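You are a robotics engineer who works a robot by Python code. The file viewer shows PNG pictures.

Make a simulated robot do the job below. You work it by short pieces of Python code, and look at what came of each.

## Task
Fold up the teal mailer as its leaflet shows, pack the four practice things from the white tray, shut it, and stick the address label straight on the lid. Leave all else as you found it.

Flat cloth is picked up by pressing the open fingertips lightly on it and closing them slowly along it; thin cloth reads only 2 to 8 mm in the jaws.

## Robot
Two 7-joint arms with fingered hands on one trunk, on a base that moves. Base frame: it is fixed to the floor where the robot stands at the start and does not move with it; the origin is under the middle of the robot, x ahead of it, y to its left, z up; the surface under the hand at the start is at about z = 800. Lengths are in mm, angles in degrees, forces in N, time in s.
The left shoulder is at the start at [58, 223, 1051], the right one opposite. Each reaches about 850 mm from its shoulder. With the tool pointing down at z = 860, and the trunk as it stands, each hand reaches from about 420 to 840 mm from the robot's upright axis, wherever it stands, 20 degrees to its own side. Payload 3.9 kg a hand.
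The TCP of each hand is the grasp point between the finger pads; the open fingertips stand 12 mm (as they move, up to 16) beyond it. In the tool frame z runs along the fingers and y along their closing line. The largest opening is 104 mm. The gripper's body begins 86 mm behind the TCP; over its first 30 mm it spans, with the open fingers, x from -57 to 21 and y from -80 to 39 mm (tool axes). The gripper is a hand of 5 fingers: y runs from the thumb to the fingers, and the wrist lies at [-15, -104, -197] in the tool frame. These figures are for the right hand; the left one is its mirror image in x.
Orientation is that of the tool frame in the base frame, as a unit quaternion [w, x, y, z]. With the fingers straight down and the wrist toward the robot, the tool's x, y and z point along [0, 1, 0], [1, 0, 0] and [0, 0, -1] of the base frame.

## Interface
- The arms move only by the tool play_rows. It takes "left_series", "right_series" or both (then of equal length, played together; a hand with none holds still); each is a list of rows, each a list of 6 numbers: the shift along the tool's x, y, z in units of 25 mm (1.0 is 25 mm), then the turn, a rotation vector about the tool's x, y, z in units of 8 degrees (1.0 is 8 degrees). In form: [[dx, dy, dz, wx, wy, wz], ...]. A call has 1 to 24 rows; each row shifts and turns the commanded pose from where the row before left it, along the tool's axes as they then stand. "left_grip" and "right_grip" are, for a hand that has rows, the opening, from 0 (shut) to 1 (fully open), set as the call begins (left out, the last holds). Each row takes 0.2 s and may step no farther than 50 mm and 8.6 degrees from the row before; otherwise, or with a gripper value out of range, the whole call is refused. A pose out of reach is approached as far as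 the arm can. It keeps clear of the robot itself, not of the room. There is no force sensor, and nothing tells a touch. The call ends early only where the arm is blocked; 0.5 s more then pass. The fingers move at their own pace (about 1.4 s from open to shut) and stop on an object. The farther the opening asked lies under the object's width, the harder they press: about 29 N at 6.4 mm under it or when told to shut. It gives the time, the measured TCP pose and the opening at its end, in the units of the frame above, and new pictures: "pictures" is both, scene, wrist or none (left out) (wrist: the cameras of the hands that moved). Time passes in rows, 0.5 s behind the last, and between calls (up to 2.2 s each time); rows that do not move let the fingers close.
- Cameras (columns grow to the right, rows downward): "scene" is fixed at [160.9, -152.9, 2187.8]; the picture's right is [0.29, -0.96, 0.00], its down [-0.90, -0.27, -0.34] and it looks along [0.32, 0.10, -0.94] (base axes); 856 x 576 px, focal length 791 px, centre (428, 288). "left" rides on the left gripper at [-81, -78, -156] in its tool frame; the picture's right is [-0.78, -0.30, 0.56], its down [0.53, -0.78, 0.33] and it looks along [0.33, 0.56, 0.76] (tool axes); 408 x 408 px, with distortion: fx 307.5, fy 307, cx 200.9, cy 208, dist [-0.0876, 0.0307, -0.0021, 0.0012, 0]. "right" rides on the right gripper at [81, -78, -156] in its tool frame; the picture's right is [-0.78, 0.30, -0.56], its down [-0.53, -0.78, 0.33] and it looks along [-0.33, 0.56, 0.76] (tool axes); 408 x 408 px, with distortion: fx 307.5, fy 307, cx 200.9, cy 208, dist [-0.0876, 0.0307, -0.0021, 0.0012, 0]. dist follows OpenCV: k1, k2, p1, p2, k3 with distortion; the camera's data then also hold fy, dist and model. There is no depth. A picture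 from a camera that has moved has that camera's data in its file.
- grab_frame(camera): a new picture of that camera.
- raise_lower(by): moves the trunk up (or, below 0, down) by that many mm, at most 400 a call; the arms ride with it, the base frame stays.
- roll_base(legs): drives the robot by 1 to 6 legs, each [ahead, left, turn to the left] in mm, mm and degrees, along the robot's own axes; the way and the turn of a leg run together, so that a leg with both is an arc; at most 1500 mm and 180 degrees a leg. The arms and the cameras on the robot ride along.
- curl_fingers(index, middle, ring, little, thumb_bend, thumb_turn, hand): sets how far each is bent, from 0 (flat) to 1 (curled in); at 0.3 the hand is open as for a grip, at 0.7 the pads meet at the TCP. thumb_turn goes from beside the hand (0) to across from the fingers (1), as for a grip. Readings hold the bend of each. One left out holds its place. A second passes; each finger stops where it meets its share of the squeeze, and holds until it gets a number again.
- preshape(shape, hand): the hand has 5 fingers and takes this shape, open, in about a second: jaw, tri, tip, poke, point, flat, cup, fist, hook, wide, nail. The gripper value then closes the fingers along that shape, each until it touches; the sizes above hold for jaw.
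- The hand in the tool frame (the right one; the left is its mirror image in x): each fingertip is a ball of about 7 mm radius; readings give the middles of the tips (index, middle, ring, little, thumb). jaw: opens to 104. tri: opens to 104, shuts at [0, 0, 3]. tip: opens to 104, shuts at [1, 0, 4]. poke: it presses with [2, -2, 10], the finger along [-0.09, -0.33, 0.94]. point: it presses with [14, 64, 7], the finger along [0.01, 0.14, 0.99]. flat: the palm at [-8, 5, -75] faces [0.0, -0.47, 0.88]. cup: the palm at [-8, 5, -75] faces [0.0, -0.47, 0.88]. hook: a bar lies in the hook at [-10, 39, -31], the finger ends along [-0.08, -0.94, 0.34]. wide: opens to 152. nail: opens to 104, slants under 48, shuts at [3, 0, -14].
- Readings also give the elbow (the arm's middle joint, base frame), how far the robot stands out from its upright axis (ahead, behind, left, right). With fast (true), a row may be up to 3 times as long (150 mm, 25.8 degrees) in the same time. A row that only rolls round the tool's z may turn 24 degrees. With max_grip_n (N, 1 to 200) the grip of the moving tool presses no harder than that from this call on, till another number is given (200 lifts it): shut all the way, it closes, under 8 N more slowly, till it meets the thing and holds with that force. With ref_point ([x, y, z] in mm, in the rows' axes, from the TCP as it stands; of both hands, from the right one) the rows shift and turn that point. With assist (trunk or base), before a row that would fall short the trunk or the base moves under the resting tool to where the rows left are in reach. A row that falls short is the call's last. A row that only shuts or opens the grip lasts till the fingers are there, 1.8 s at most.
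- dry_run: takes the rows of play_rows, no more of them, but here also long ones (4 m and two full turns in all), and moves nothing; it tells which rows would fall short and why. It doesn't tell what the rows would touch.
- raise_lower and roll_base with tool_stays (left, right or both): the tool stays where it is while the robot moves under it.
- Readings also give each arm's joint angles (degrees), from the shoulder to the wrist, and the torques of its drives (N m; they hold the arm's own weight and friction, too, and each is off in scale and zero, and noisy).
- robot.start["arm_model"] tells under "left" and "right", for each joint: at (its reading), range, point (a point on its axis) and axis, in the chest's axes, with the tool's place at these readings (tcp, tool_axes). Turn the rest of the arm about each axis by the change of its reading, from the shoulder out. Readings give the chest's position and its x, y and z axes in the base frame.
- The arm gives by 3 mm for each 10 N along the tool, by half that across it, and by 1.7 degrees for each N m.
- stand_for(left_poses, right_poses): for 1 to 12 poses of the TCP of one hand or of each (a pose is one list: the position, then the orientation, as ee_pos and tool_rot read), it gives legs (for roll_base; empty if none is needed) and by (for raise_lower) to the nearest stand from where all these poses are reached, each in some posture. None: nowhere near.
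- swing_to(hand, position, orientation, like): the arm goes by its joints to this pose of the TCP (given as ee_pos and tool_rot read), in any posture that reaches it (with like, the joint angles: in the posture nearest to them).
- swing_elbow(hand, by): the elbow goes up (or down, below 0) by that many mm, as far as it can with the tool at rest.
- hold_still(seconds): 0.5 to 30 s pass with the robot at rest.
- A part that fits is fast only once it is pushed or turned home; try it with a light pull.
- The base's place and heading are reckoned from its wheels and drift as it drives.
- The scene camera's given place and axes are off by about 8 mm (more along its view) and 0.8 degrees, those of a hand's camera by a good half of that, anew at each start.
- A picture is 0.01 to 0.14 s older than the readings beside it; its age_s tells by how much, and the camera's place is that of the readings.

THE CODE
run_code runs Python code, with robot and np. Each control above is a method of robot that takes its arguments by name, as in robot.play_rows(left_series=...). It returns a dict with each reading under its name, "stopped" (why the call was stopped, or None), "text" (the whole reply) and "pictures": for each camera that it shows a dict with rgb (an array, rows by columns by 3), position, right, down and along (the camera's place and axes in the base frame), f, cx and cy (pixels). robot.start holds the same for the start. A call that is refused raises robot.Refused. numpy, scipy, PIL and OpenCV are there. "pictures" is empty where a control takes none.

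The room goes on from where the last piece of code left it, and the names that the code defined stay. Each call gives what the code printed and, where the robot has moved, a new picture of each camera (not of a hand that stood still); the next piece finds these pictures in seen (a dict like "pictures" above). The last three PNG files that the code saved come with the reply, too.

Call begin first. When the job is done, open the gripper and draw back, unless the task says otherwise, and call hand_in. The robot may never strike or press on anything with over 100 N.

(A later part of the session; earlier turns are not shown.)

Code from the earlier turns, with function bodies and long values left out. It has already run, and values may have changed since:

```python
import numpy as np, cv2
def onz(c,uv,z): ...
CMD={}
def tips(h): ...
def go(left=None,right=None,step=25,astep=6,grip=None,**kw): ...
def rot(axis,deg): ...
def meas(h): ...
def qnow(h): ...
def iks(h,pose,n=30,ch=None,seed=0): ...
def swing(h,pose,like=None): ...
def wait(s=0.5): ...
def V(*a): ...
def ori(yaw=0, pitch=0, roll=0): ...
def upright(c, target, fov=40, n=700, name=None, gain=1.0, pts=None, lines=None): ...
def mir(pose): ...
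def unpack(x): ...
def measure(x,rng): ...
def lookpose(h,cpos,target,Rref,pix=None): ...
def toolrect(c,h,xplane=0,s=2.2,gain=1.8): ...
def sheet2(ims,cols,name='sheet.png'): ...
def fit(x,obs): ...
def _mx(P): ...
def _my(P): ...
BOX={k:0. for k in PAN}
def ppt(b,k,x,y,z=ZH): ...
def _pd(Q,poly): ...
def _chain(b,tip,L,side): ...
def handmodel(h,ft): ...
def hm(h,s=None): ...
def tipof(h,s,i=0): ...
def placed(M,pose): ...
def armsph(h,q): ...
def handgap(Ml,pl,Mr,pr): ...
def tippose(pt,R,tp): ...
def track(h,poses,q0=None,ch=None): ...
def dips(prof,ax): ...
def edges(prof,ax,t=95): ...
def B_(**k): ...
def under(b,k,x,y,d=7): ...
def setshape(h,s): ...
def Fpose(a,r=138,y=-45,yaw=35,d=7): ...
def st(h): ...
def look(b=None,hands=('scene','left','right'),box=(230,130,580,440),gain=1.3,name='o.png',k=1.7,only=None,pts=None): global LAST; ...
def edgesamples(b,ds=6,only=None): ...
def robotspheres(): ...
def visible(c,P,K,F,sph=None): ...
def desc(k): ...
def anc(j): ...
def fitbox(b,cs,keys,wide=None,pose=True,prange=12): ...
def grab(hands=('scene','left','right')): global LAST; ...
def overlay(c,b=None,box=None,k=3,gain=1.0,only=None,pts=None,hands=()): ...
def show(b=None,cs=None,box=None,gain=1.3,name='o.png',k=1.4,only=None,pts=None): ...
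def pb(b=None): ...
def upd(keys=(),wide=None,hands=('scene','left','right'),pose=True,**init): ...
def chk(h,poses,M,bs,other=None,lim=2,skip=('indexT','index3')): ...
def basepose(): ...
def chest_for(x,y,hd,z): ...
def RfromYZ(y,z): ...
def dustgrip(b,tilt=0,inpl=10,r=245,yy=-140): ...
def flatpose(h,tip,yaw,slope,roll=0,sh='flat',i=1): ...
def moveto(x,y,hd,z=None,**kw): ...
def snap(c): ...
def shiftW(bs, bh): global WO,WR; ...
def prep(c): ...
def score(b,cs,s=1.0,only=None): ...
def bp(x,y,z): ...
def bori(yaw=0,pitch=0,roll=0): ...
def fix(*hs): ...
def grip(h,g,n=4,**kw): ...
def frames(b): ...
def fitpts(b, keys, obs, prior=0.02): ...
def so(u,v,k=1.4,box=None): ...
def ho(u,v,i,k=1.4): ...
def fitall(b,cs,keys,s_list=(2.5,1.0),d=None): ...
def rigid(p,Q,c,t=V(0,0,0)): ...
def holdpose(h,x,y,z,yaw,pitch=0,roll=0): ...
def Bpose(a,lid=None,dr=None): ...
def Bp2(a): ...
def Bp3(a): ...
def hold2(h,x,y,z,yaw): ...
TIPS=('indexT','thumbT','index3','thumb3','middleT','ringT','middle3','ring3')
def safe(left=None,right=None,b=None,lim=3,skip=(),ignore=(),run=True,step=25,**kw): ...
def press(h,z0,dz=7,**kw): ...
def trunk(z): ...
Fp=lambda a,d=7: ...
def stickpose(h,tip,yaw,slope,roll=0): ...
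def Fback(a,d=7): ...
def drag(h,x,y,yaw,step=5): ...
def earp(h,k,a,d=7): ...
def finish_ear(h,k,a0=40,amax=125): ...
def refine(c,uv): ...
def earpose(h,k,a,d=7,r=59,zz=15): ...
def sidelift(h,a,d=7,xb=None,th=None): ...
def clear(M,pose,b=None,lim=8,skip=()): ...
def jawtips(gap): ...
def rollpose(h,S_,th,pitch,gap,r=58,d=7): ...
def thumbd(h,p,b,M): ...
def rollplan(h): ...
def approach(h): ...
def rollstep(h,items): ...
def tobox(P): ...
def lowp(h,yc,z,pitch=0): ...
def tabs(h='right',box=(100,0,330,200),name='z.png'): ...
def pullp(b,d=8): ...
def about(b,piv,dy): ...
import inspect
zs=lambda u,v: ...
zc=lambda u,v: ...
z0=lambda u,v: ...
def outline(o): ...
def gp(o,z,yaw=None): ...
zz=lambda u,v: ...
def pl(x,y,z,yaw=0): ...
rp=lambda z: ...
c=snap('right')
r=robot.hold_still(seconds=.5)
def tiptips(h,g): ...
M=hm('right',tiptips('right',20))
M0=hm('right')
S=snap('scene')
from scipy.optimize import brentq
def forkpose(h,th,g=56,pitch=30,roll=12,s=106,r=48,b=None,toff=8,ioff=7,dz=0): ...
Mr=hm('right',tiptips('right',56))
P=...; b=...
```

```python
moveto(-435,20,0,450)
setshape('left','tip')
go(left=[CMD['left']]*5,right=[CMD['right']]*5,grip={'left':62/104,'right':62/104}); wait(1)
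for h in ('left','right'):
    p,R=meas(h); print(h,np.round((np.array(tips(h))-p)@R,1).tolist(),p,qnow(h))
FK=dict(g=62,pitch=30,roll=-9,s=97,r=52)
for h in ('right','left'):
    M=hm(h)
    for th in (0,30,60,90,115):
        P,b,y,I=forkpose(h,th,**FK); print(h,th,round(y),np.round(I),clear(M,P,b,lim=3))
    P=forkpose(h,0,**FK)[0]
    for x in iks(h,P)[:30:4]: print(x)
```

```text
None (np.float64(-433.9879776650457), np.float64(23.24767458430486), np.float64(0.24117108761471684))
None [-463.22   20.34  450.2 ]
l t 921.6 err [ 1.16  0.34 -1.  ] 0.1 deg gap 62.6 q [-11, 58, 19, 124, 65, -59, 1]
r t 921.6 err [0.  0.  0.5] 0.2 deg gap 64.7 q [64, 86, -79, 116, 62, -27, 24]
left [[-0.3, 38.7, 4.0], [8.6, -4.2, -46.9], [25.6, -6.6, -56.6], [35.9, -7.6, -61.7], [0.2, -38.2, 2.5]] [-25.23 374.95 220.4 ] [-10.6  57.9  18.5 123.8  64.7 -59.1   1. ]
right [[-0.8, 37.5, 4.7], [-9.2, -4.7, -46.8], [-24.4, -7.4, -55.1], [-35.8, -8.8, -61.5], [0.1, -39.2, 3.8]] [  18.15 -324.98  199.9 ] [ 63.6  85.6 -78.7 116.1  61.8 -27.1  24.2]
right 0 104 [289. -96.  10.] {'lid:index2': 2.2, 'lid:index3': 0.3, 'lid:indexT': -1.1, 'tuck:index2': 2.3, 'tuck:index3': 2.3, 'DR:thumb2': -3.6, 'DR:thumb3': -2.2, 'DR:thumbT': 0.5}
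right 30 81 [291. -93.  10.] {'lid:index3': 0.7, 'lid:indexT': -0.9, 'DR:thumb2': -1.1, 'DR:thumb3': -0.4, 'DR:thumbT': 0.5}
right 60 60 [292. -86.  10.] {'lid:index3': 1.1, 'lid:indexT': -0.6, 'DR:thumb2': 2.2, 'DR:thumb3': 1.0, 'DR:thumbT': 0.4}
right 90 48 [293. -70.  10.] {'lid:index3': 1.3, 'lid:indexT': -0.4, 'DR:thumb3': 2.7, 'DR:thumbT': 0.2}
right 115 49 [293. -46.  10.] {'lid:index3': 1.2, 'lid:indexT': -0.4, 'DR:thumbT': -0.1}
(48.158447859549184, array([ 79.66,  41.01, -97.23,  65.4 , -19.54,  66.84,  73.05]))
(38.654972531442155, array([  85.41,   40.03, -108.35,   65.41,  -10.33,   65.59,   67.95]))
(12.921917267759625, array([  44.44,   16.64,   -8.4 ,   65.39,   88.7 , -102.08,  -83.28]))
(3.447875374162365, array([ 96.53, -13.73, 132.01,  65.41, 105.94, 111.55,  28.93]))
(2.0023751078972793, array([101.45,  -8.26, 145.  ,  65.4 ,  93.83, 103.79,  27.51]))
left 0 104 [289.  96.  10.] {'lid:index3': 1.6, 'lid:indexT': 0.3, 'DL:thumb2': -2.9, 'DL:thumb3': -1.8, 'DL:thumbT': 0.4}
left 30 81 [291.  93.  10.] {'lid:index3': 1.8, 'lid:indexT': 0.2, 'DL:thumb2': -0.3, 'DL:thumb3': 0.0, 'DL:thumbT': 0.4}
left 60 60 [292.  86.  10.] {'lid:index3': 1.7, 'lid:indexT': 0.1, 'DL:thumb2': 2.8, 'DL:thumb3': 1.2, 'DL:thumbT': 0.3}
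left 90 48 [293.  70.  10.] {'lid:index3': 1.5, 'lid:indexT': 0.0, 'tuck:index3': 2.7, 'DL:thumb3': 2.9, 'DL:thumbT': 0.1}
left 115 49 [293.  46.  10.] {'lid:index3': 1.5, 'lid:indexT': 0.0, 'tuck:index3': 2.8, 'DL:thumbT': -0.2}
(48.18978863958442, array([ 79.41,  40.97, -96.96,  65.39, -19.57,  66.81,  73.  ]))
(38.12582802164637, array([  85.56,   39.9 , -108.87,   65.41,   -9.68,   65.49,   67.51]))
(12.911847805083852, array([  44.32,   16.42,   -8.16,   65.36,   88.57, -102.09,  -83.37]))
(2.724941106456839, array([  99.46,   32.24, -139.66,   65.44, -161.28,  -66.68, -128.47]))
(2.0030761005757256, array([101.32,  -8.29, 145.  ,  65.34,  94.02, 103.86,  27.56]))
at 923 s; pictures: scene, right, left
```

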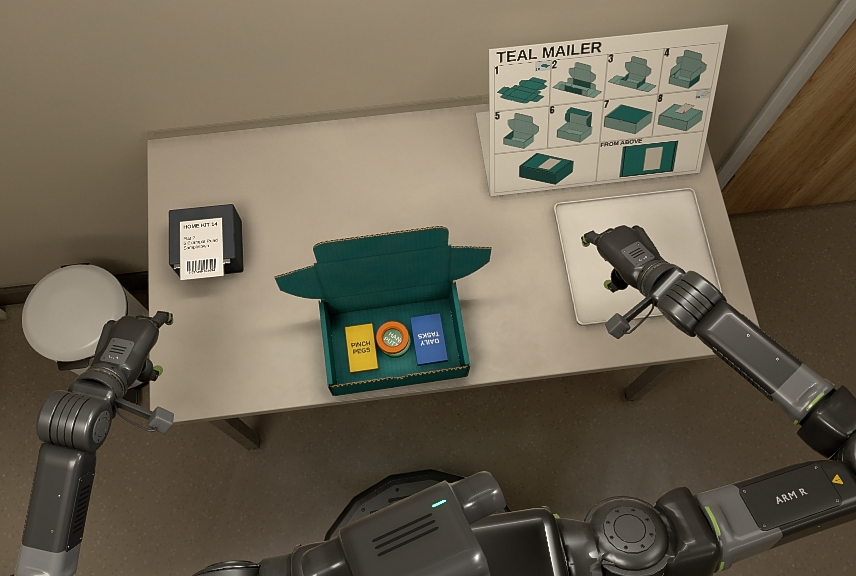

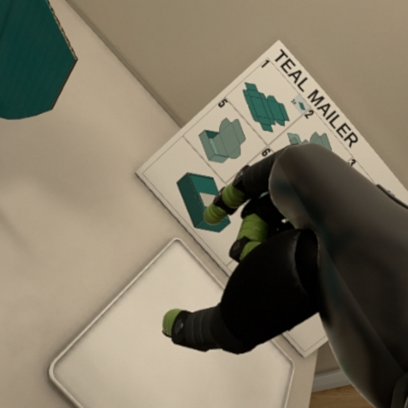

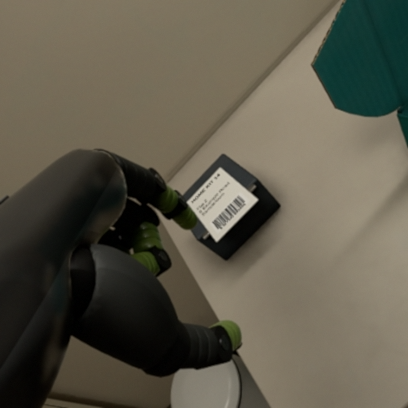

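```python
def appr(h,d,th=-11,ioff=13):
    sg=-1 if h=='right' else 1
    (p,R),b,y,I=forkpose(h,th,ioff=ioff,**FK); t,Rl=frames(BOX)['lid']
    return (p+Rl@V(.8*d,sg*.6*d,0),R)
for h in ('right','left'):
    sg=-1 if h=='right' else 1
    p,R=appr(h,70); swing(h,(p+V(-20,sg*170,0),R),like=[80,50,-97,75,-20,66,73])
safe(left=[appr('left',80)],right=[appr('right',80)],step=30); fix('left','right'); wait(.5)
grab(); upd(['DL','DR','tuck','lid']); show(BOX)
```

```text
Traceback (most recent call last):
  File "code125", line 7, in <module>
    p,R=appr(h,70); swing(h,(p+V(-20,sg*170,0),R),like=[80,50,-97,75,-20,66,73])
                    ~~~~~^^^^^^^^^^^^^^^^^^^^^^^^^^^^^^^^^^^^^^^^^^^^^^^^^^^^^^^
Refused: it found no way there; nothing moved
at 923 s; pictures: scene
```

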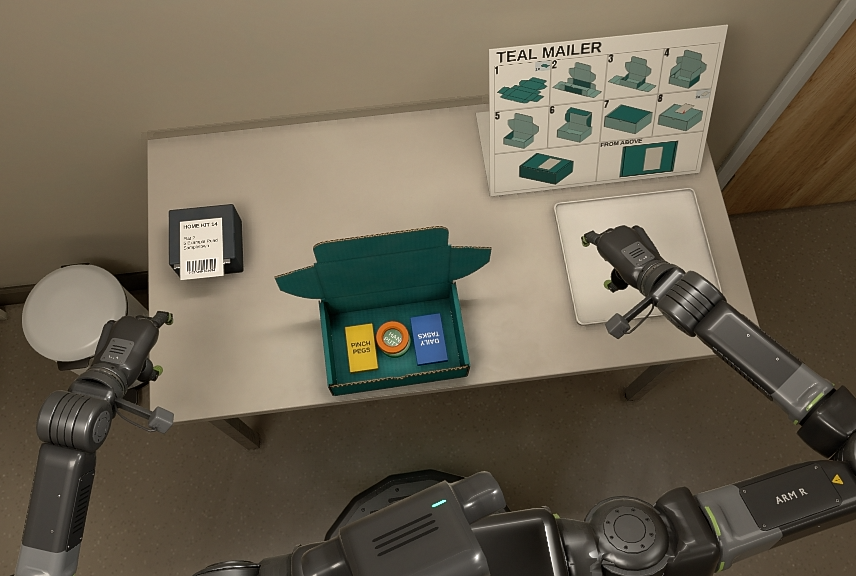

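```python
for h in ('right','left'):
    sg=-1 if h=='right' else 1
    P=(V(-50,20+sg*260,270),ori(-sg*75,30))
    print(iks(h,P)[0], iks(h,appr(h,80))[0])
    swing(h,P,like=[80,60,-97,100,-20,50,73])
safe(left=[appr('left',80)],right=[appr('right',80)],step=30); fix('left','right'); wait(.5)
grab(); upd(['DL','DR','tuck','lid']); show(BOX)
```

```text
(37.82511473021165, array([ 54.02,  82.32, -61.6 , 106.17, -31.1 ,  52.78, 100.63])) (19.81096890684516, array([ 85.74,  34.08, -96.86,  45.19, -19.87,  95.19,  69.46]))
swing None err [-0.66 -2.09  0.6 ] q [ 84.8  83.5 -95.6 106.2 -25.1  50.9  95.4]
(38.34571339331349, array([ 55.18,  82.07, -63.11, 105.65, -30.61,  52.96,  99.95])) (19.89988240993017, array([ 85.56,  33.97, -96.92,  45.07, -19.7 ,  95.1 ,  69.26]))
swing None err [0.53 0.46 2.8 ] q [ 74.4  82.9 -84.6 105.9 -26.6  51.4  96.5]
l t 931.4 err [ 1.13  0.93 -0.03] 0.1 deg gap 62.4 q [80, 35, -82, 47, -30, 96, 74]
r t 931.4 err [-0.04 -0.56 -0.23] 0.2 deg gap 64.8 q [83, 35, -90, 47, -25, 96, 72]
{'F': 88.5, 'B': 88.5, 'lid': -16.0, 'tuck': 5.0, 'EBL': 90.0, 'EFL': 90.0, 'SL': 89.0, 'PL': 90.0, 'IL': 90.0, 'DL': 1.0, 'EBR': 90.0, 'EFR': 90.0, 'SR': 89.0, 'PR': 90.0, 'IR': 90.0, 'DR': 3.0, 'x': -16.3, 'y': 19.9, 'yaw': 0.3}
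at 933 s; pictures: scene, right, left, o.png
```

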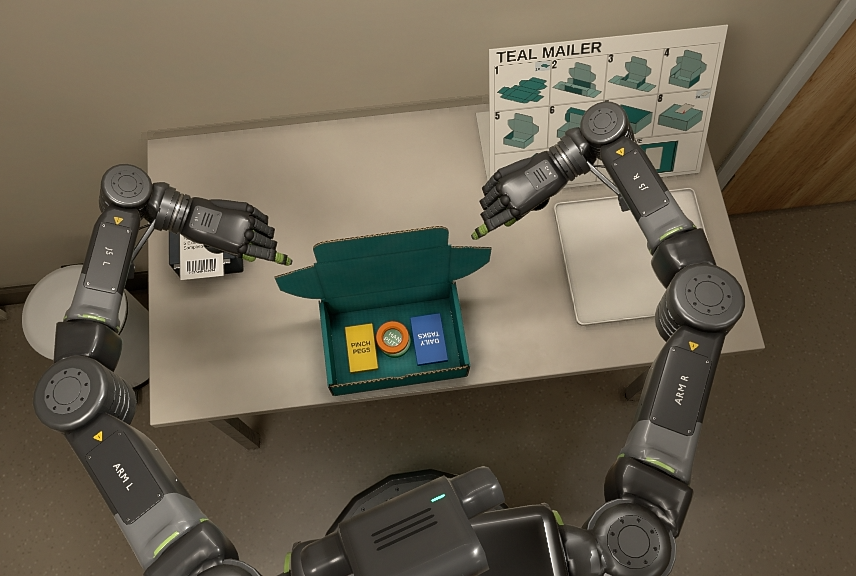

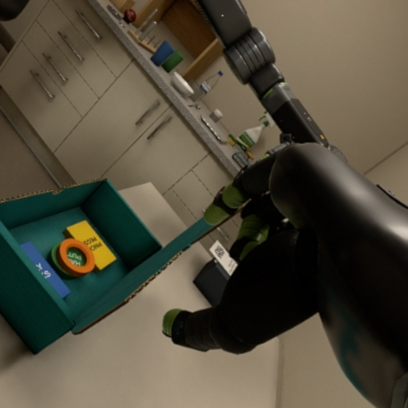

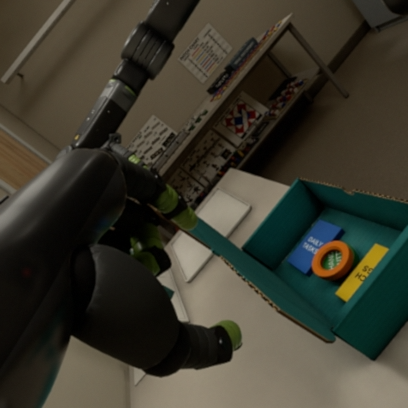

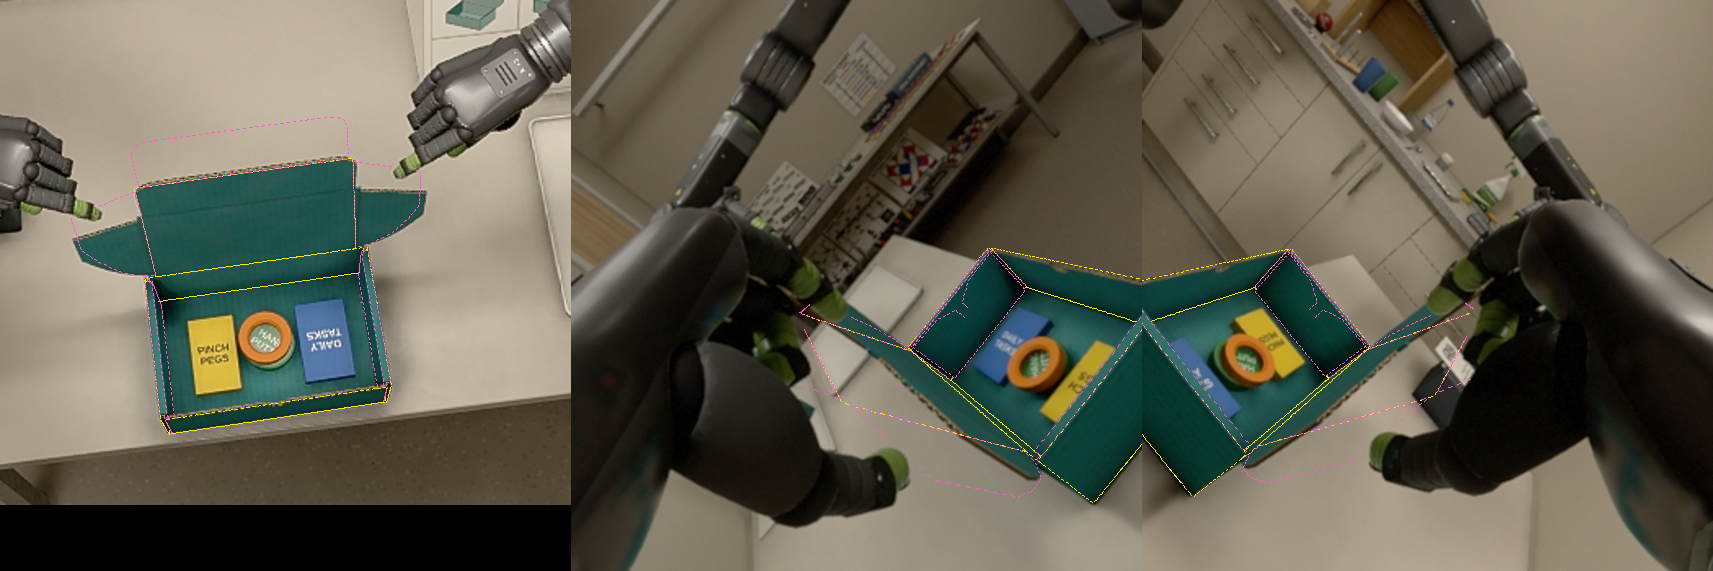

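```python
BOX.update(lid=-2,tuck=0,DL=0,DR=0); upd([]); show(BOX)
```

```text
{'F': 88.5, 'B': 88.5, 'lid': -2.0, 'EBL': 90.0, 'EFL': 90.0, 'SL': 89.0, 'PL': 90.0, 'IL': 90.0, 'EBR': 90.0, 'EFR': 90.0, 'SR': 89.0, 'PR': 90.0, 'IR': 90.0, 'x': -16.5, 'y': 20.1, 'yaw': 0.2}
at 933 s; pictures: o.png
```

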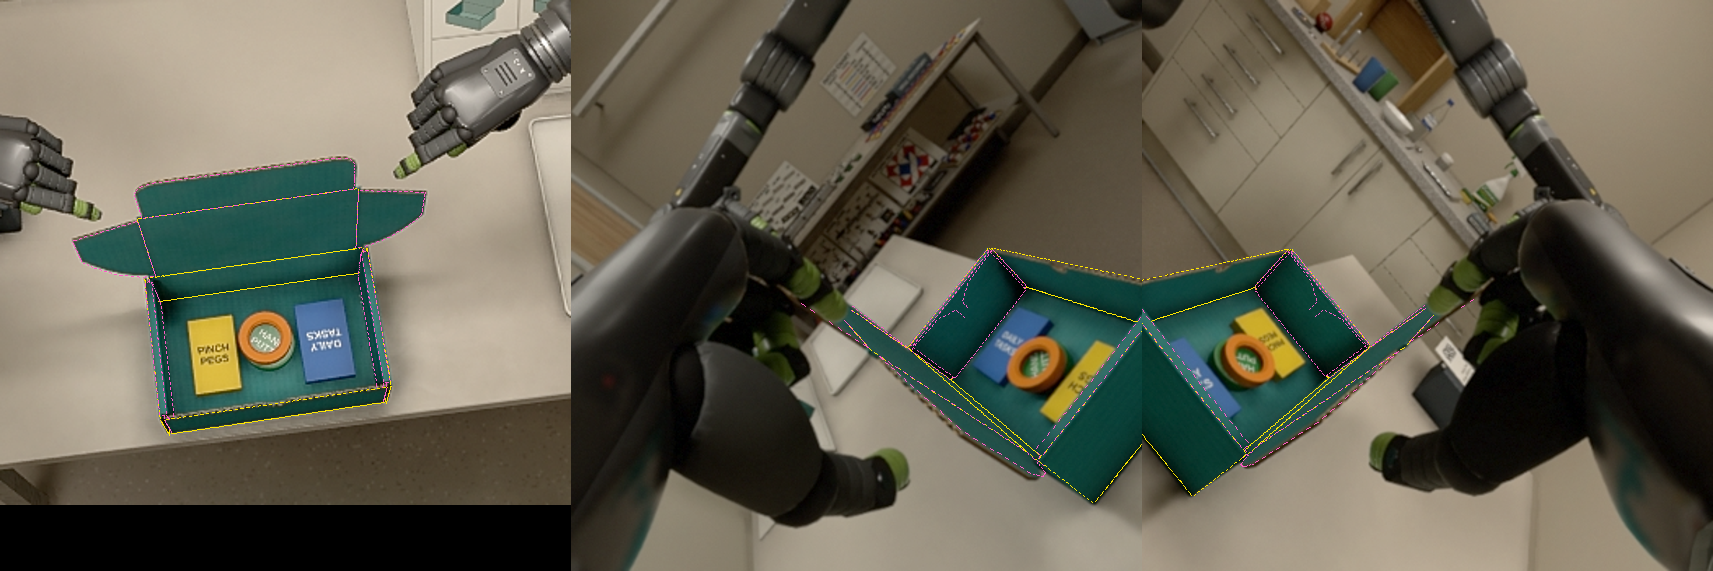

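```python
safe(left=[appr('left',0)],right=[appr('right',0)],step=15,lim=1); fix('left','right')
B0=dict(BOX)
def fold(ths,dz=lambda t:-np.interp(t,[0,40],[0,4]),ioff=lambda t:np.interp(t,[-11,-3,20],[13,7.5,6.5])):
    go(**{h:[forkpose(h,t,b=B0,dz=dz(t),ioff=ioff(t),**FK)[0] for t in ths] for h in ('left','right')},step=8,astep=4)
fold([-7,-3,0,5,10,15,20,25,30,35]); st('left'); st('right')
grab(); BOX.update(DL=35,DR=35); upd([]); show(BOX)
```

```text
l t 935.0 err [-1.36 -2.12 -0.75] 0.2 deg gap 62.4 q [74, 32, -83, 51, -32, 88, 72]
r t 935.0 err [ 0.07 -0.1   0.05] 0.1 deg gap 64.8 q [77, 32, -91, 50, -26, 87, 69]
l t 939.7 err [-0.51  1.13  1.83] 0.7 deg gap 52.1 q [72, 57, -89, 98, -37, 28, 98]
r t 939.7 err [0.43 0.27 1.33] 0.6 deg gap 59.9 q [78, 57, -97, 98, -28, 26, 91]
l err [-0.51  1.13  1.83] tips [[60.4, 118.1, 210.1], [48.2, 176.2, 179.0]] tq [12.61, 1.81, 7.05, 0.76, 0.68, -0.1, -0.05]
r err [0.43 0.27 1.33] tips [[61.4, -74.6, 211.0], [49.0, -136.7, 176.4]] tq [11.52, 1.31, 6.95, 1.64, 0.84, -0.25, -0.03]
{'F': 88.5, 'B': 88.5, 'lid': -2.0, 'EBL': 90.0, 'EFL': 90.0, 'SL': 89.0, 'PL': 90.0, 'IL': 90.0, 'DL': 35.0, 'EBR': 90.0, 'EFR': 90.0, 'SR': 89.0, 'PR': 90.0, 'IR': 90.0, 'DR': 35.0, 'x': -17.8, 'y': 19.3, 'yaw': 0.4}
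at 940 s; pictures: scene, right, left, o.png
```

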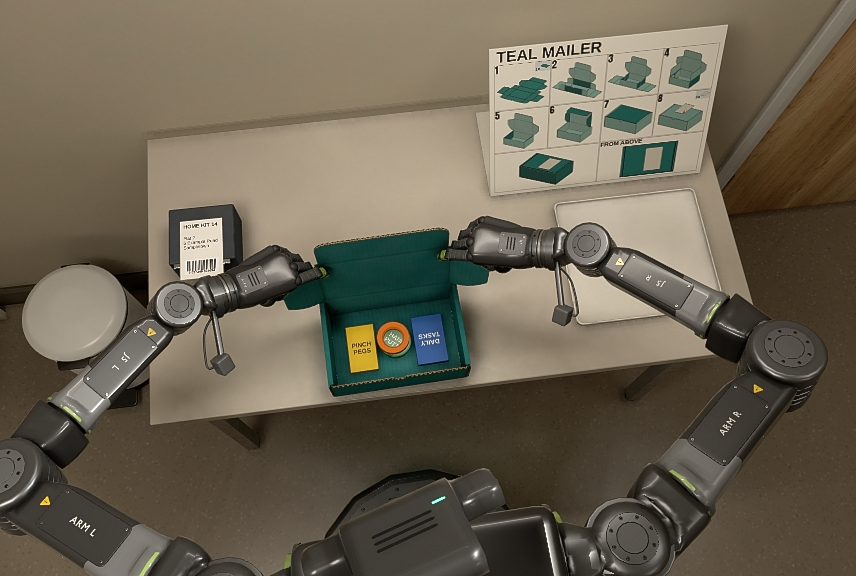

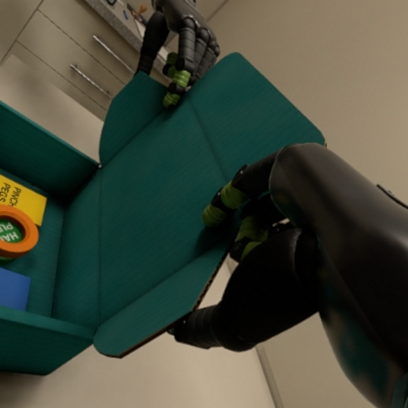

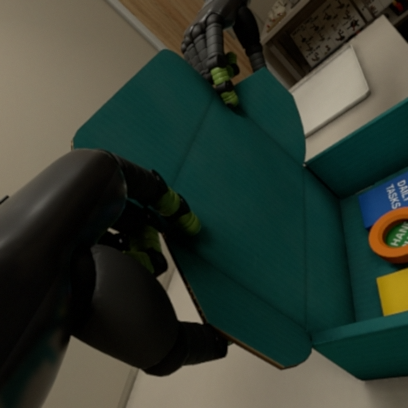

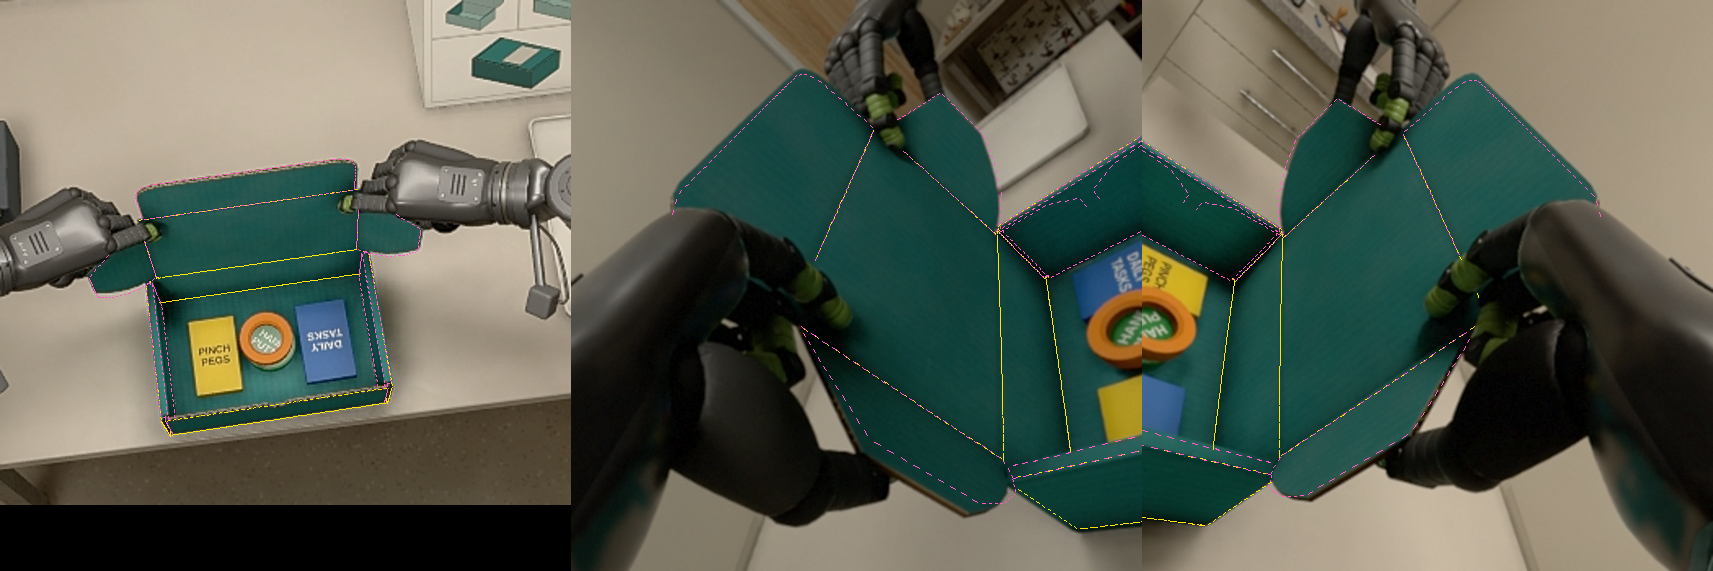

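```python
io=lambda t:np.interp(t,[35,60,80,95],[6.5,7,9,12])
fold([40,45,50,55,60,65,70,75,80],ioff=io); st('left'); st('right')
grab(); BOX.update(DL=78,DR=78); upd(['DL','DR']); show(BOX)
```

```text
l t 942.2 err [0.19 3.03 0.85] 0.3 deg gap 62.2 q [103, 51, -134, 118, -31, -22, 114]
r t 942.2 err [ 0.09  0.76 -0.35] 0.3 deg gap 52.2 q [97, 54, -126, 118, -24, -19, 103]
l err [0.19 3.03 0.85] tips [[60.5, 97.7, 213.8], [17.9, 152.0, 176.0]] tq [12.41, -1.36, 6.87, 0.5, -0.28, -0.44, 0.03]
r err [ 0.09  0.76 -0.35] tips [[56.6, -58.0, 209.0], [24.1, -106.0, 177.7]] tq [11.31, -2.1, 7.14, 2.11, -0.55, -0.17, 0.19]
{'F': 88.5, 'B': 88.5, 'lid': -2.0, 'EBL': 90.0, 'EFL': 90.0, 'SL': 89.0, 'PL': 90.0, 'IL': 90.0, 'DL': 78.5, 'EBR': 90.0, 'EFR': 90.0, 'SR': 89.0, 'PR': 90.0, 'IR': 90.0, 'DR': 77.5, 'x': -19.1, 'y': 19.2, 'yaw': 0.3}
at 943 s; pictures: scene, right, left, o.png
```

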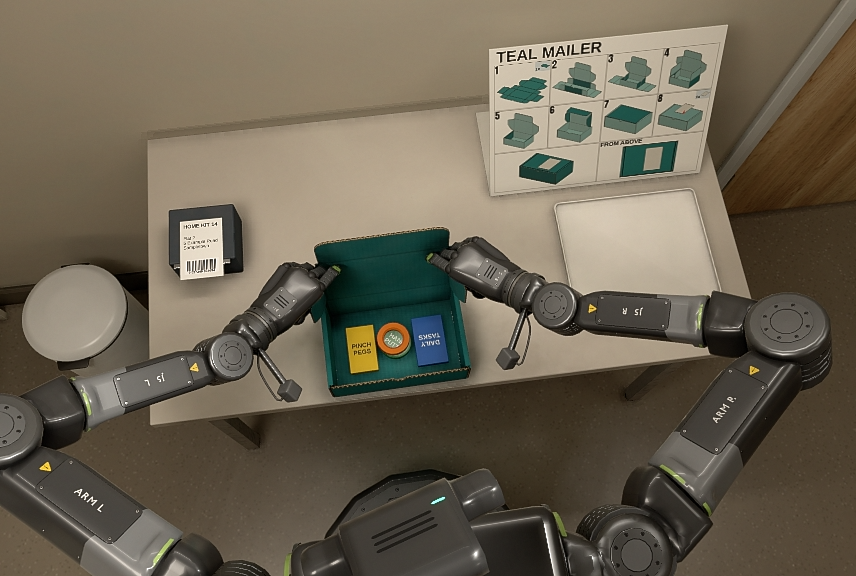

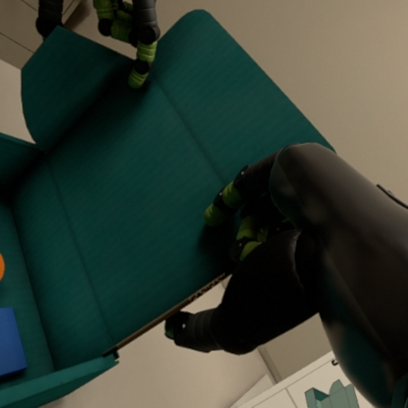

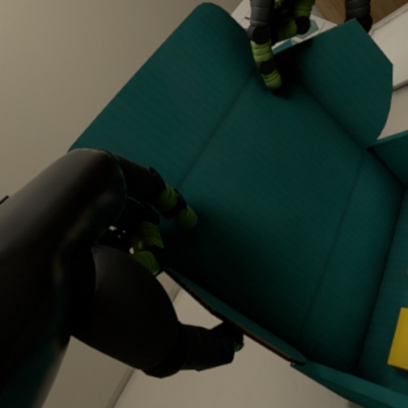

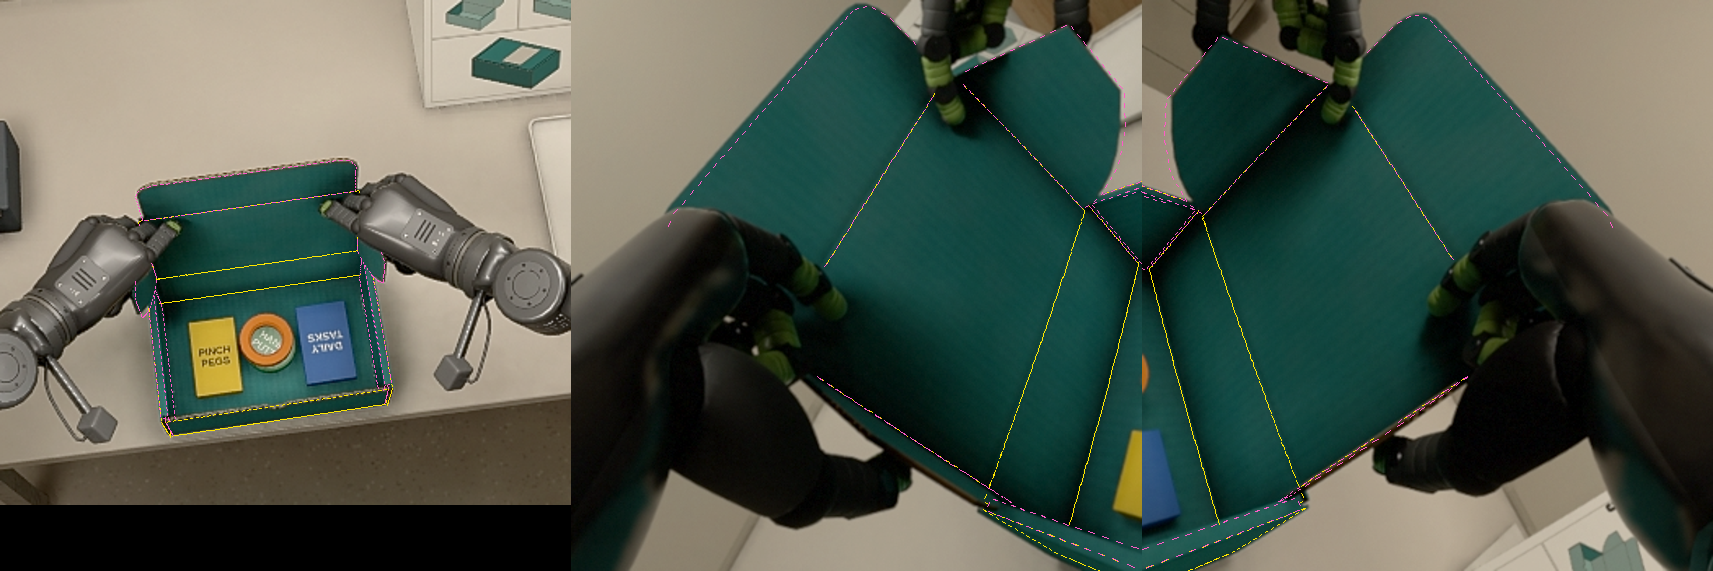

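```python
io=lambda t:np.interp(t,[35,60,80,95],[6.5,7,9,13])
fold([85,90,95,100,105,109,113],ioff=io); st('left'); st('right'); wait(1)
grab(); BOX.update(DL=111,DR=111); upd(['DL','DR']); show(BOX,name='o1.png')
fold([105,95,85,75,68],ioff=lambda t:14,dz=lambda t:-2); wait(1); st('left'); st('right')
grab(); BOX.update(DL=82,DR=82); upd(['DL','DR']); show(BOX)
```

```text
l t 944.5 err [0.12 0.35 0.63] 0.5 deg gap 60.4 q [101, 46, -131, 118, -27, -24, 110]
r t 944.5 err [0.13 1.85 0.03] 0.5 deg gap 62.4 q [97, 49, -126, 118, -22, -21, 103]
l err [0.12 0.35 0.63] tips [[55.9, 64.3, 213.5], [16.8, 119.7, 177.7]] tq [12.88, -1.42, 6.9, 0.21, -0.43, -0.27, -0.03]
r err [0.13 1.85 0.03] tips [[56.4, -21.0, 213.5], [16.9, -75.6, 175.9]] tq [12.25, -2.25, 7.12, 1.71, -0.69, -0.14, 0.17]
{'F': 88.5, 'B': 88.5, 'lid': -2.0, 'EBL': 90.0, 'EFL': 90.0, 'SL': 89.0, 'PL': 90.0, 'IL': 90.0, 'DL': 111.5, 'EBR': 90.0, 'EFR': 90.0, 'SR': 89.0, 'PR': 90.0, 'IR': 90.0, 'DR': 115.5, 'x': -20.5, 'y': 20.4, 'yaw': -0.4}
l t 947.4 err [1.75 0.91 0.05] 0.1 deg gap 61.6 q [90, 58, -115, 112, -40, -2, 112]
r t 947.4 err [-0.9   0.21 -0.95] 0.4 deg gap 65.4 q [90, 58, -114, 112, -31, -1, 102]
l err [ 1.36  0.55 -0.15] tips [[56.1, 99.7, 214.5], [24.0, 159.1, 176.7]] tq [12.81, 0.03, 6.78, 0.22, 0.08, -0.48, -0.08]
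r err [-1.09  0.74 -0.65] tips [[54.5, -57.2, 214.4], [23.2, -117.3, 177.0]] tq [11.76, -0.14, 5.9, 1.64, -0.02, -0.38, 0.0]
{'F': 88.5, 'B': 88.5, 'lid': -2.0, 'EBL': 90.0, 'EFL': 90.0, 'SL': 89.0, 'PL': 90.0, 'IL': 90.0, 'DL': 73.0, 'EBR': 90.0, 'EFR': 90.0, 'SR': 89.0, 'PR': 90.0, 'IR': 90.0, 'DR': 77.5, 'x': -20.8, 'y': 19.6, 'yaw': -0.5}
at 948 s; pictures: scene, right, left, o1.png, o.png
```

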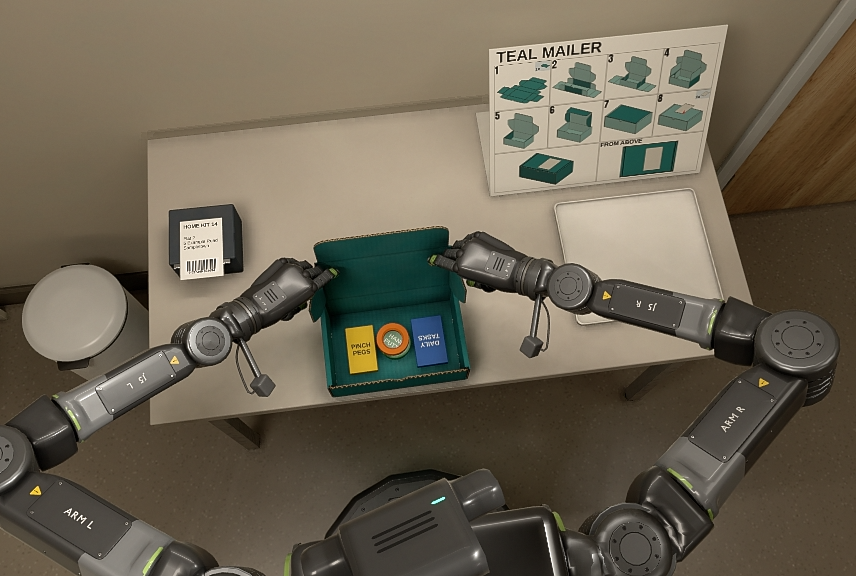

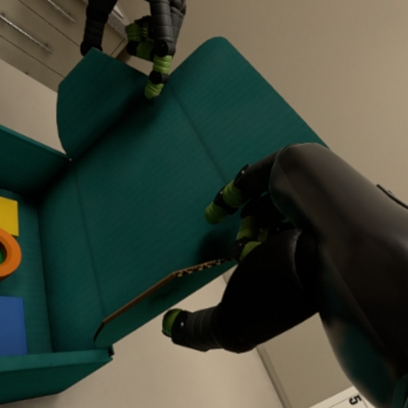

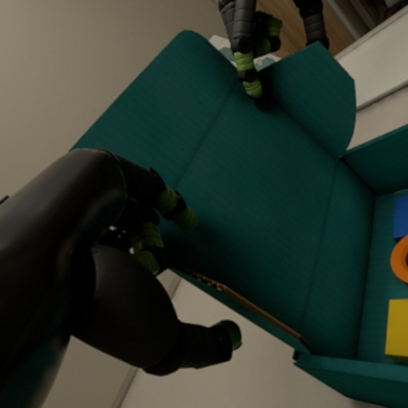

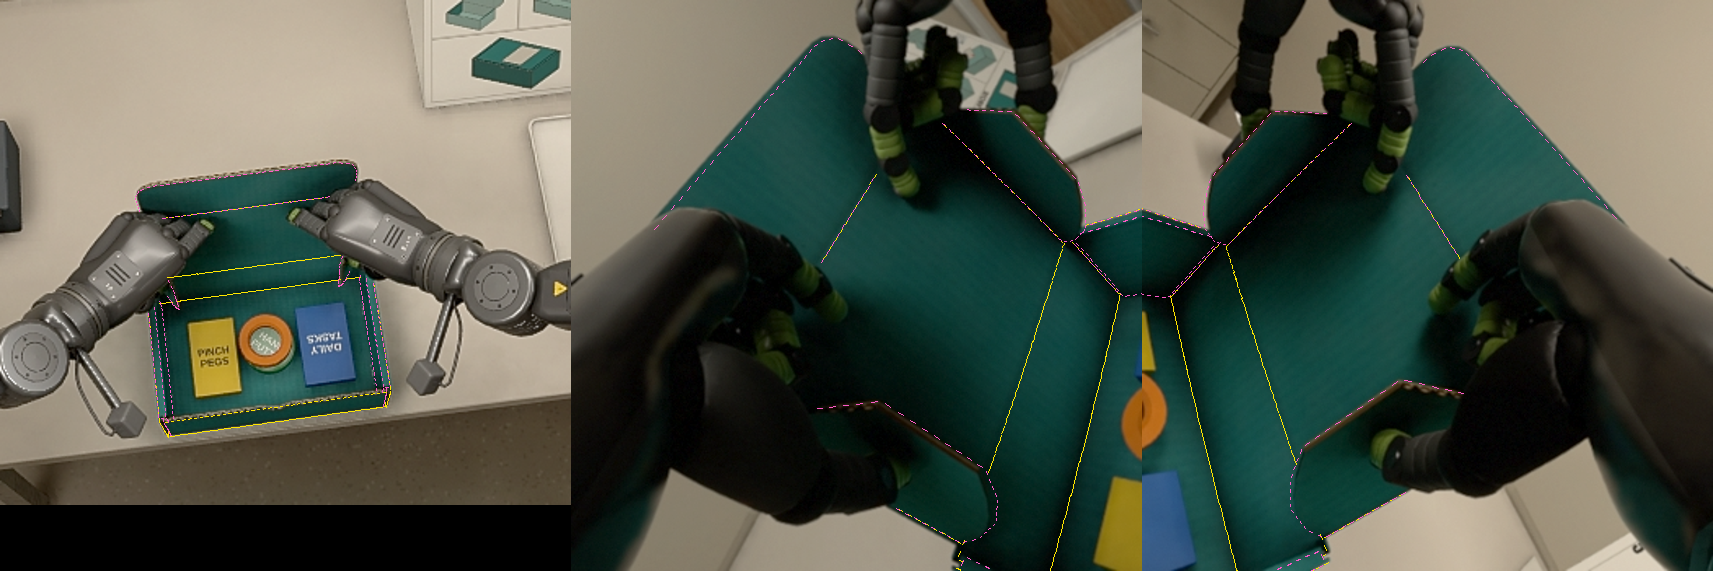

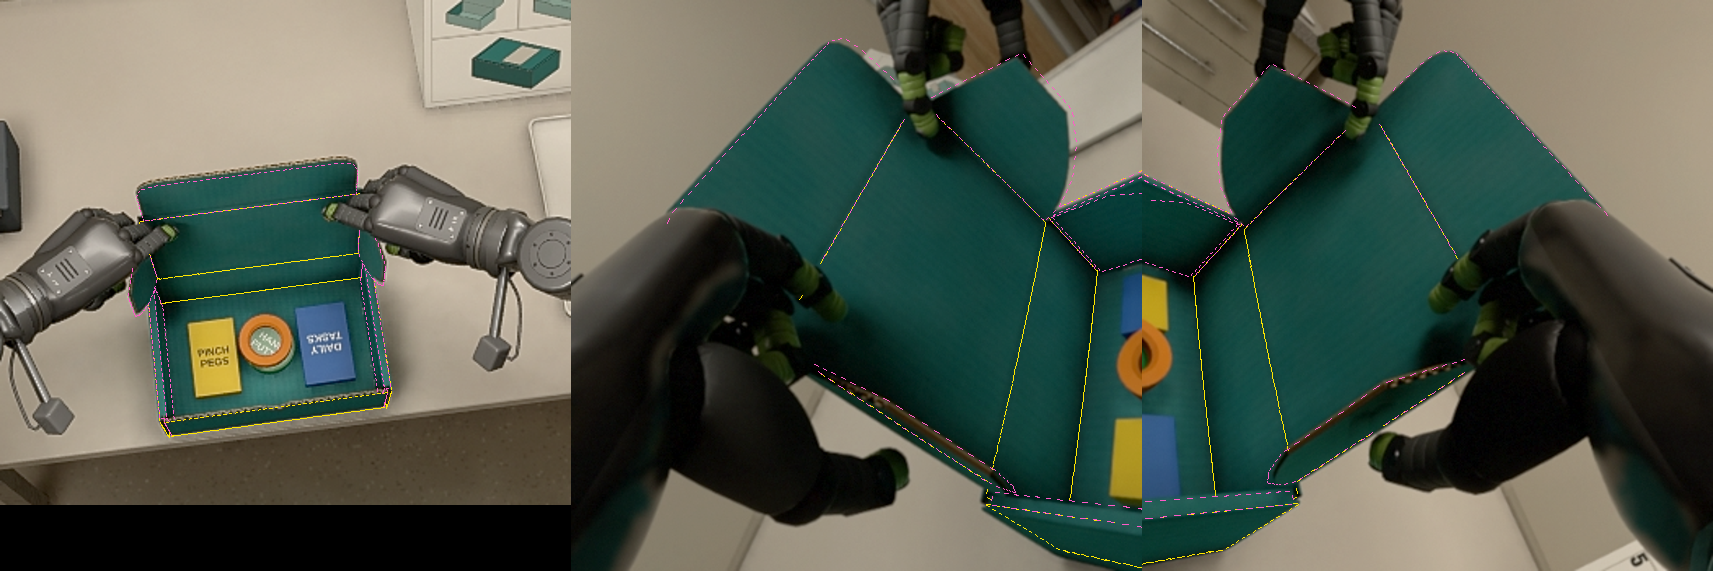

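```python
BOX.update(lid=-3); B0=dict(BOX,y=20.2)
for h in ('left','right'):
    P,b,y,I=forkpose(h,125,b=B0,ioff=13,**FK); print(h,round(y),np.round(I),clear(hm(h),P,b,lim=5))
fold([75,85,95,105,112,118,123],ioff=lambda t:14,dz=lambda t:-2); wait(1); st('left'); st('right')
grab(); BOX.update(DL=123,DR=123); upd(['DL','DR']); show(BOX)
```

```text
left 58 [293.  31.  16.] {'DL:thumbT': 0.5}
right 58 [293. -31.  16.] {'DR:thumbT': 0.3}
l t 950.9 err [-0.27  1.02  0.76] 0.6 deg gap 61.7 q [97, 46, -127, 115, -29, -19, 109]
r t 950.9 err [-0.27  0.46 -0.94] 0.5 deg gap 62.0 q [95, 48, -124, 116, -26, -19, 104]
l err [-0.42  1.42  0.76] tips [[53.3, 53.7, 216.1], [18.2, 110.3, 180.6]] tq [13.29, -1.44, 6.87, 0.21, -0.27, -0.27, 0.03]
r err [-0.27  0.23 -0.54] tips [[52.8, -12.7, 215.5], [16.7, -70.2, 177.6]] tq [12.19, -1.72, 6.19, 1.92, -0.34, -0.22, 0.06]
{'F': 88.5, 'B': 88.5, 'lid': -3.0, 'EBL': 90.0, 'EFL': 90.0, 'SL': 89.0, 'PL': 90.0, 'IL': 90.0, 'DL': 121.5, 'EBR': 90.0, 'EFR': 90.0, 'SR': 89.0, 'PR': 90.0, 'IR': 90.0, 'DR': 121.0, 'x': -21.5, 'y': 21.2, 'yaw': 0.3}
at 952 s; pictures: scene, right, left, o.png
```

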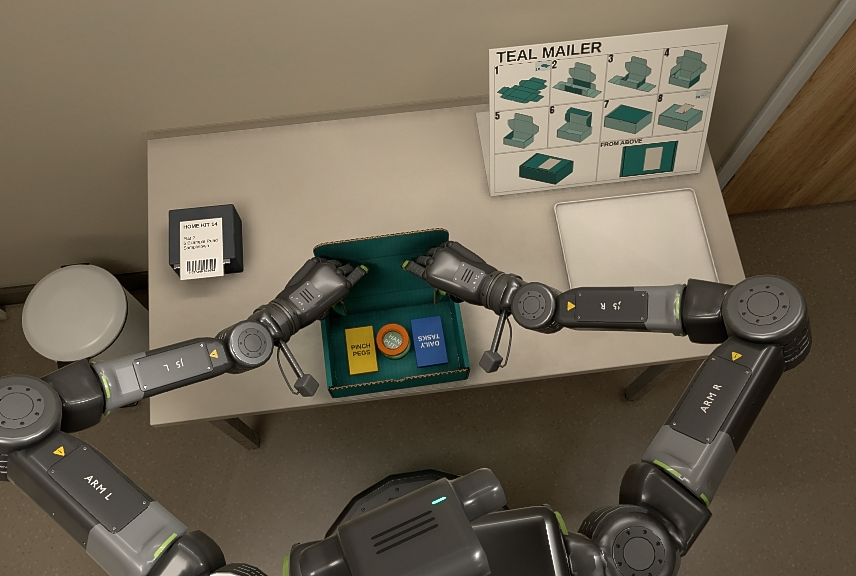

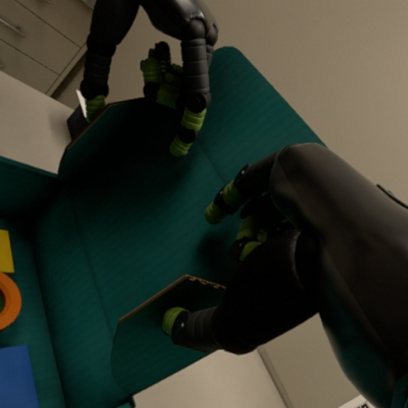

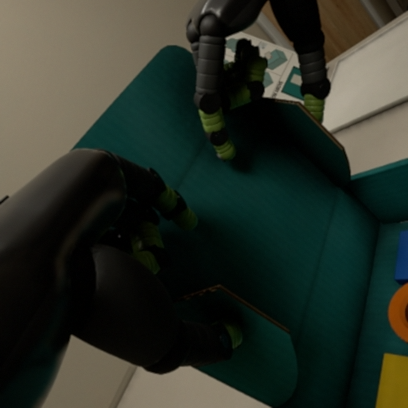

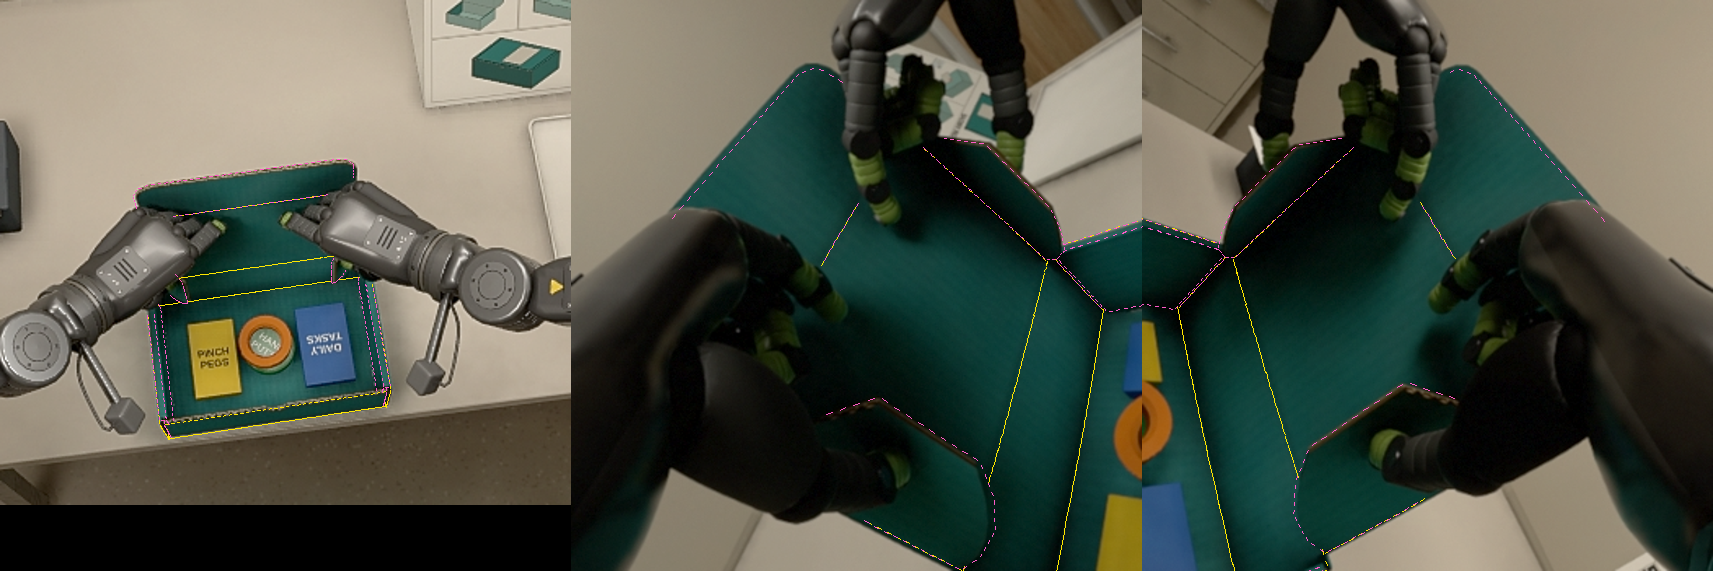

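```python
fold([126,128],ioff=lambda t:14,dz=lambda t:-2); wait(1)
grab(); BOX.update(DL=126,DR=126); upd(['DL','DR'])
fold([120,110,100,90,80,74],ioff=lambda t:14,dz=lambda t:-2); wait(1)
grab(); BOX.update(DL=87,DR=87); upd(['DL','DR']); show(BOX)
```

```text
l t 952.8 err [-0.82  1.26  0.72] 0.4 deg gap 62.2 q [95, 47, -124, 114, -31, -16, 110]
r t 952.8 err [-0.79 -0.55 -0.88] 0.5 deg gap 63.1 q [95, 47, -124, 115, -26, -17, 104]
{'F': 88.5, 'B': 88.5, 'lid': -3.0, 'EBL': 90.0, 'EFL': 90.0, 'SL': 89.0, 'PL': 90.0, 'IL': 90.0, 'DL': 126.0, 'EBR': 90.0, 'EFR': 90.0, 'SR': 89.0, 'PR': 90.0, 'IR': 90.0, 'DR': 125.0, 'x': -21.4, 'y': 19.7, 'yaw': -0.1}
l t 956.3 err [-0.14  2.03  0.68] 0.3 deg gap 61.5 q [92, 56, -120, 114, -35, -8, 109]
r t 956.3 err [-0.64  0.2  -0.52] 0.2 deg gap 63.5 q [92, 56, -120, 115, -30, -9, 104]
{'F': 88.5, 'B': 88.5, 'lid': -3.0, 'EBL': 90.0, 'EFL': 90.0, 'SL': 89.0, 'PL': 90.0, 'IL': 90.0, 'DL': 90.0, 'EBR': 90.0, 'EFR': 90.0, 'SR': 89.0, 'PR': 90.0, 'IR': 90.0, 'DR': 92.0, 'x': -21.5, 'y': 21.2, 'yaw': 0.4}
at 957 s; pictures: scene, right, left, o.png
```

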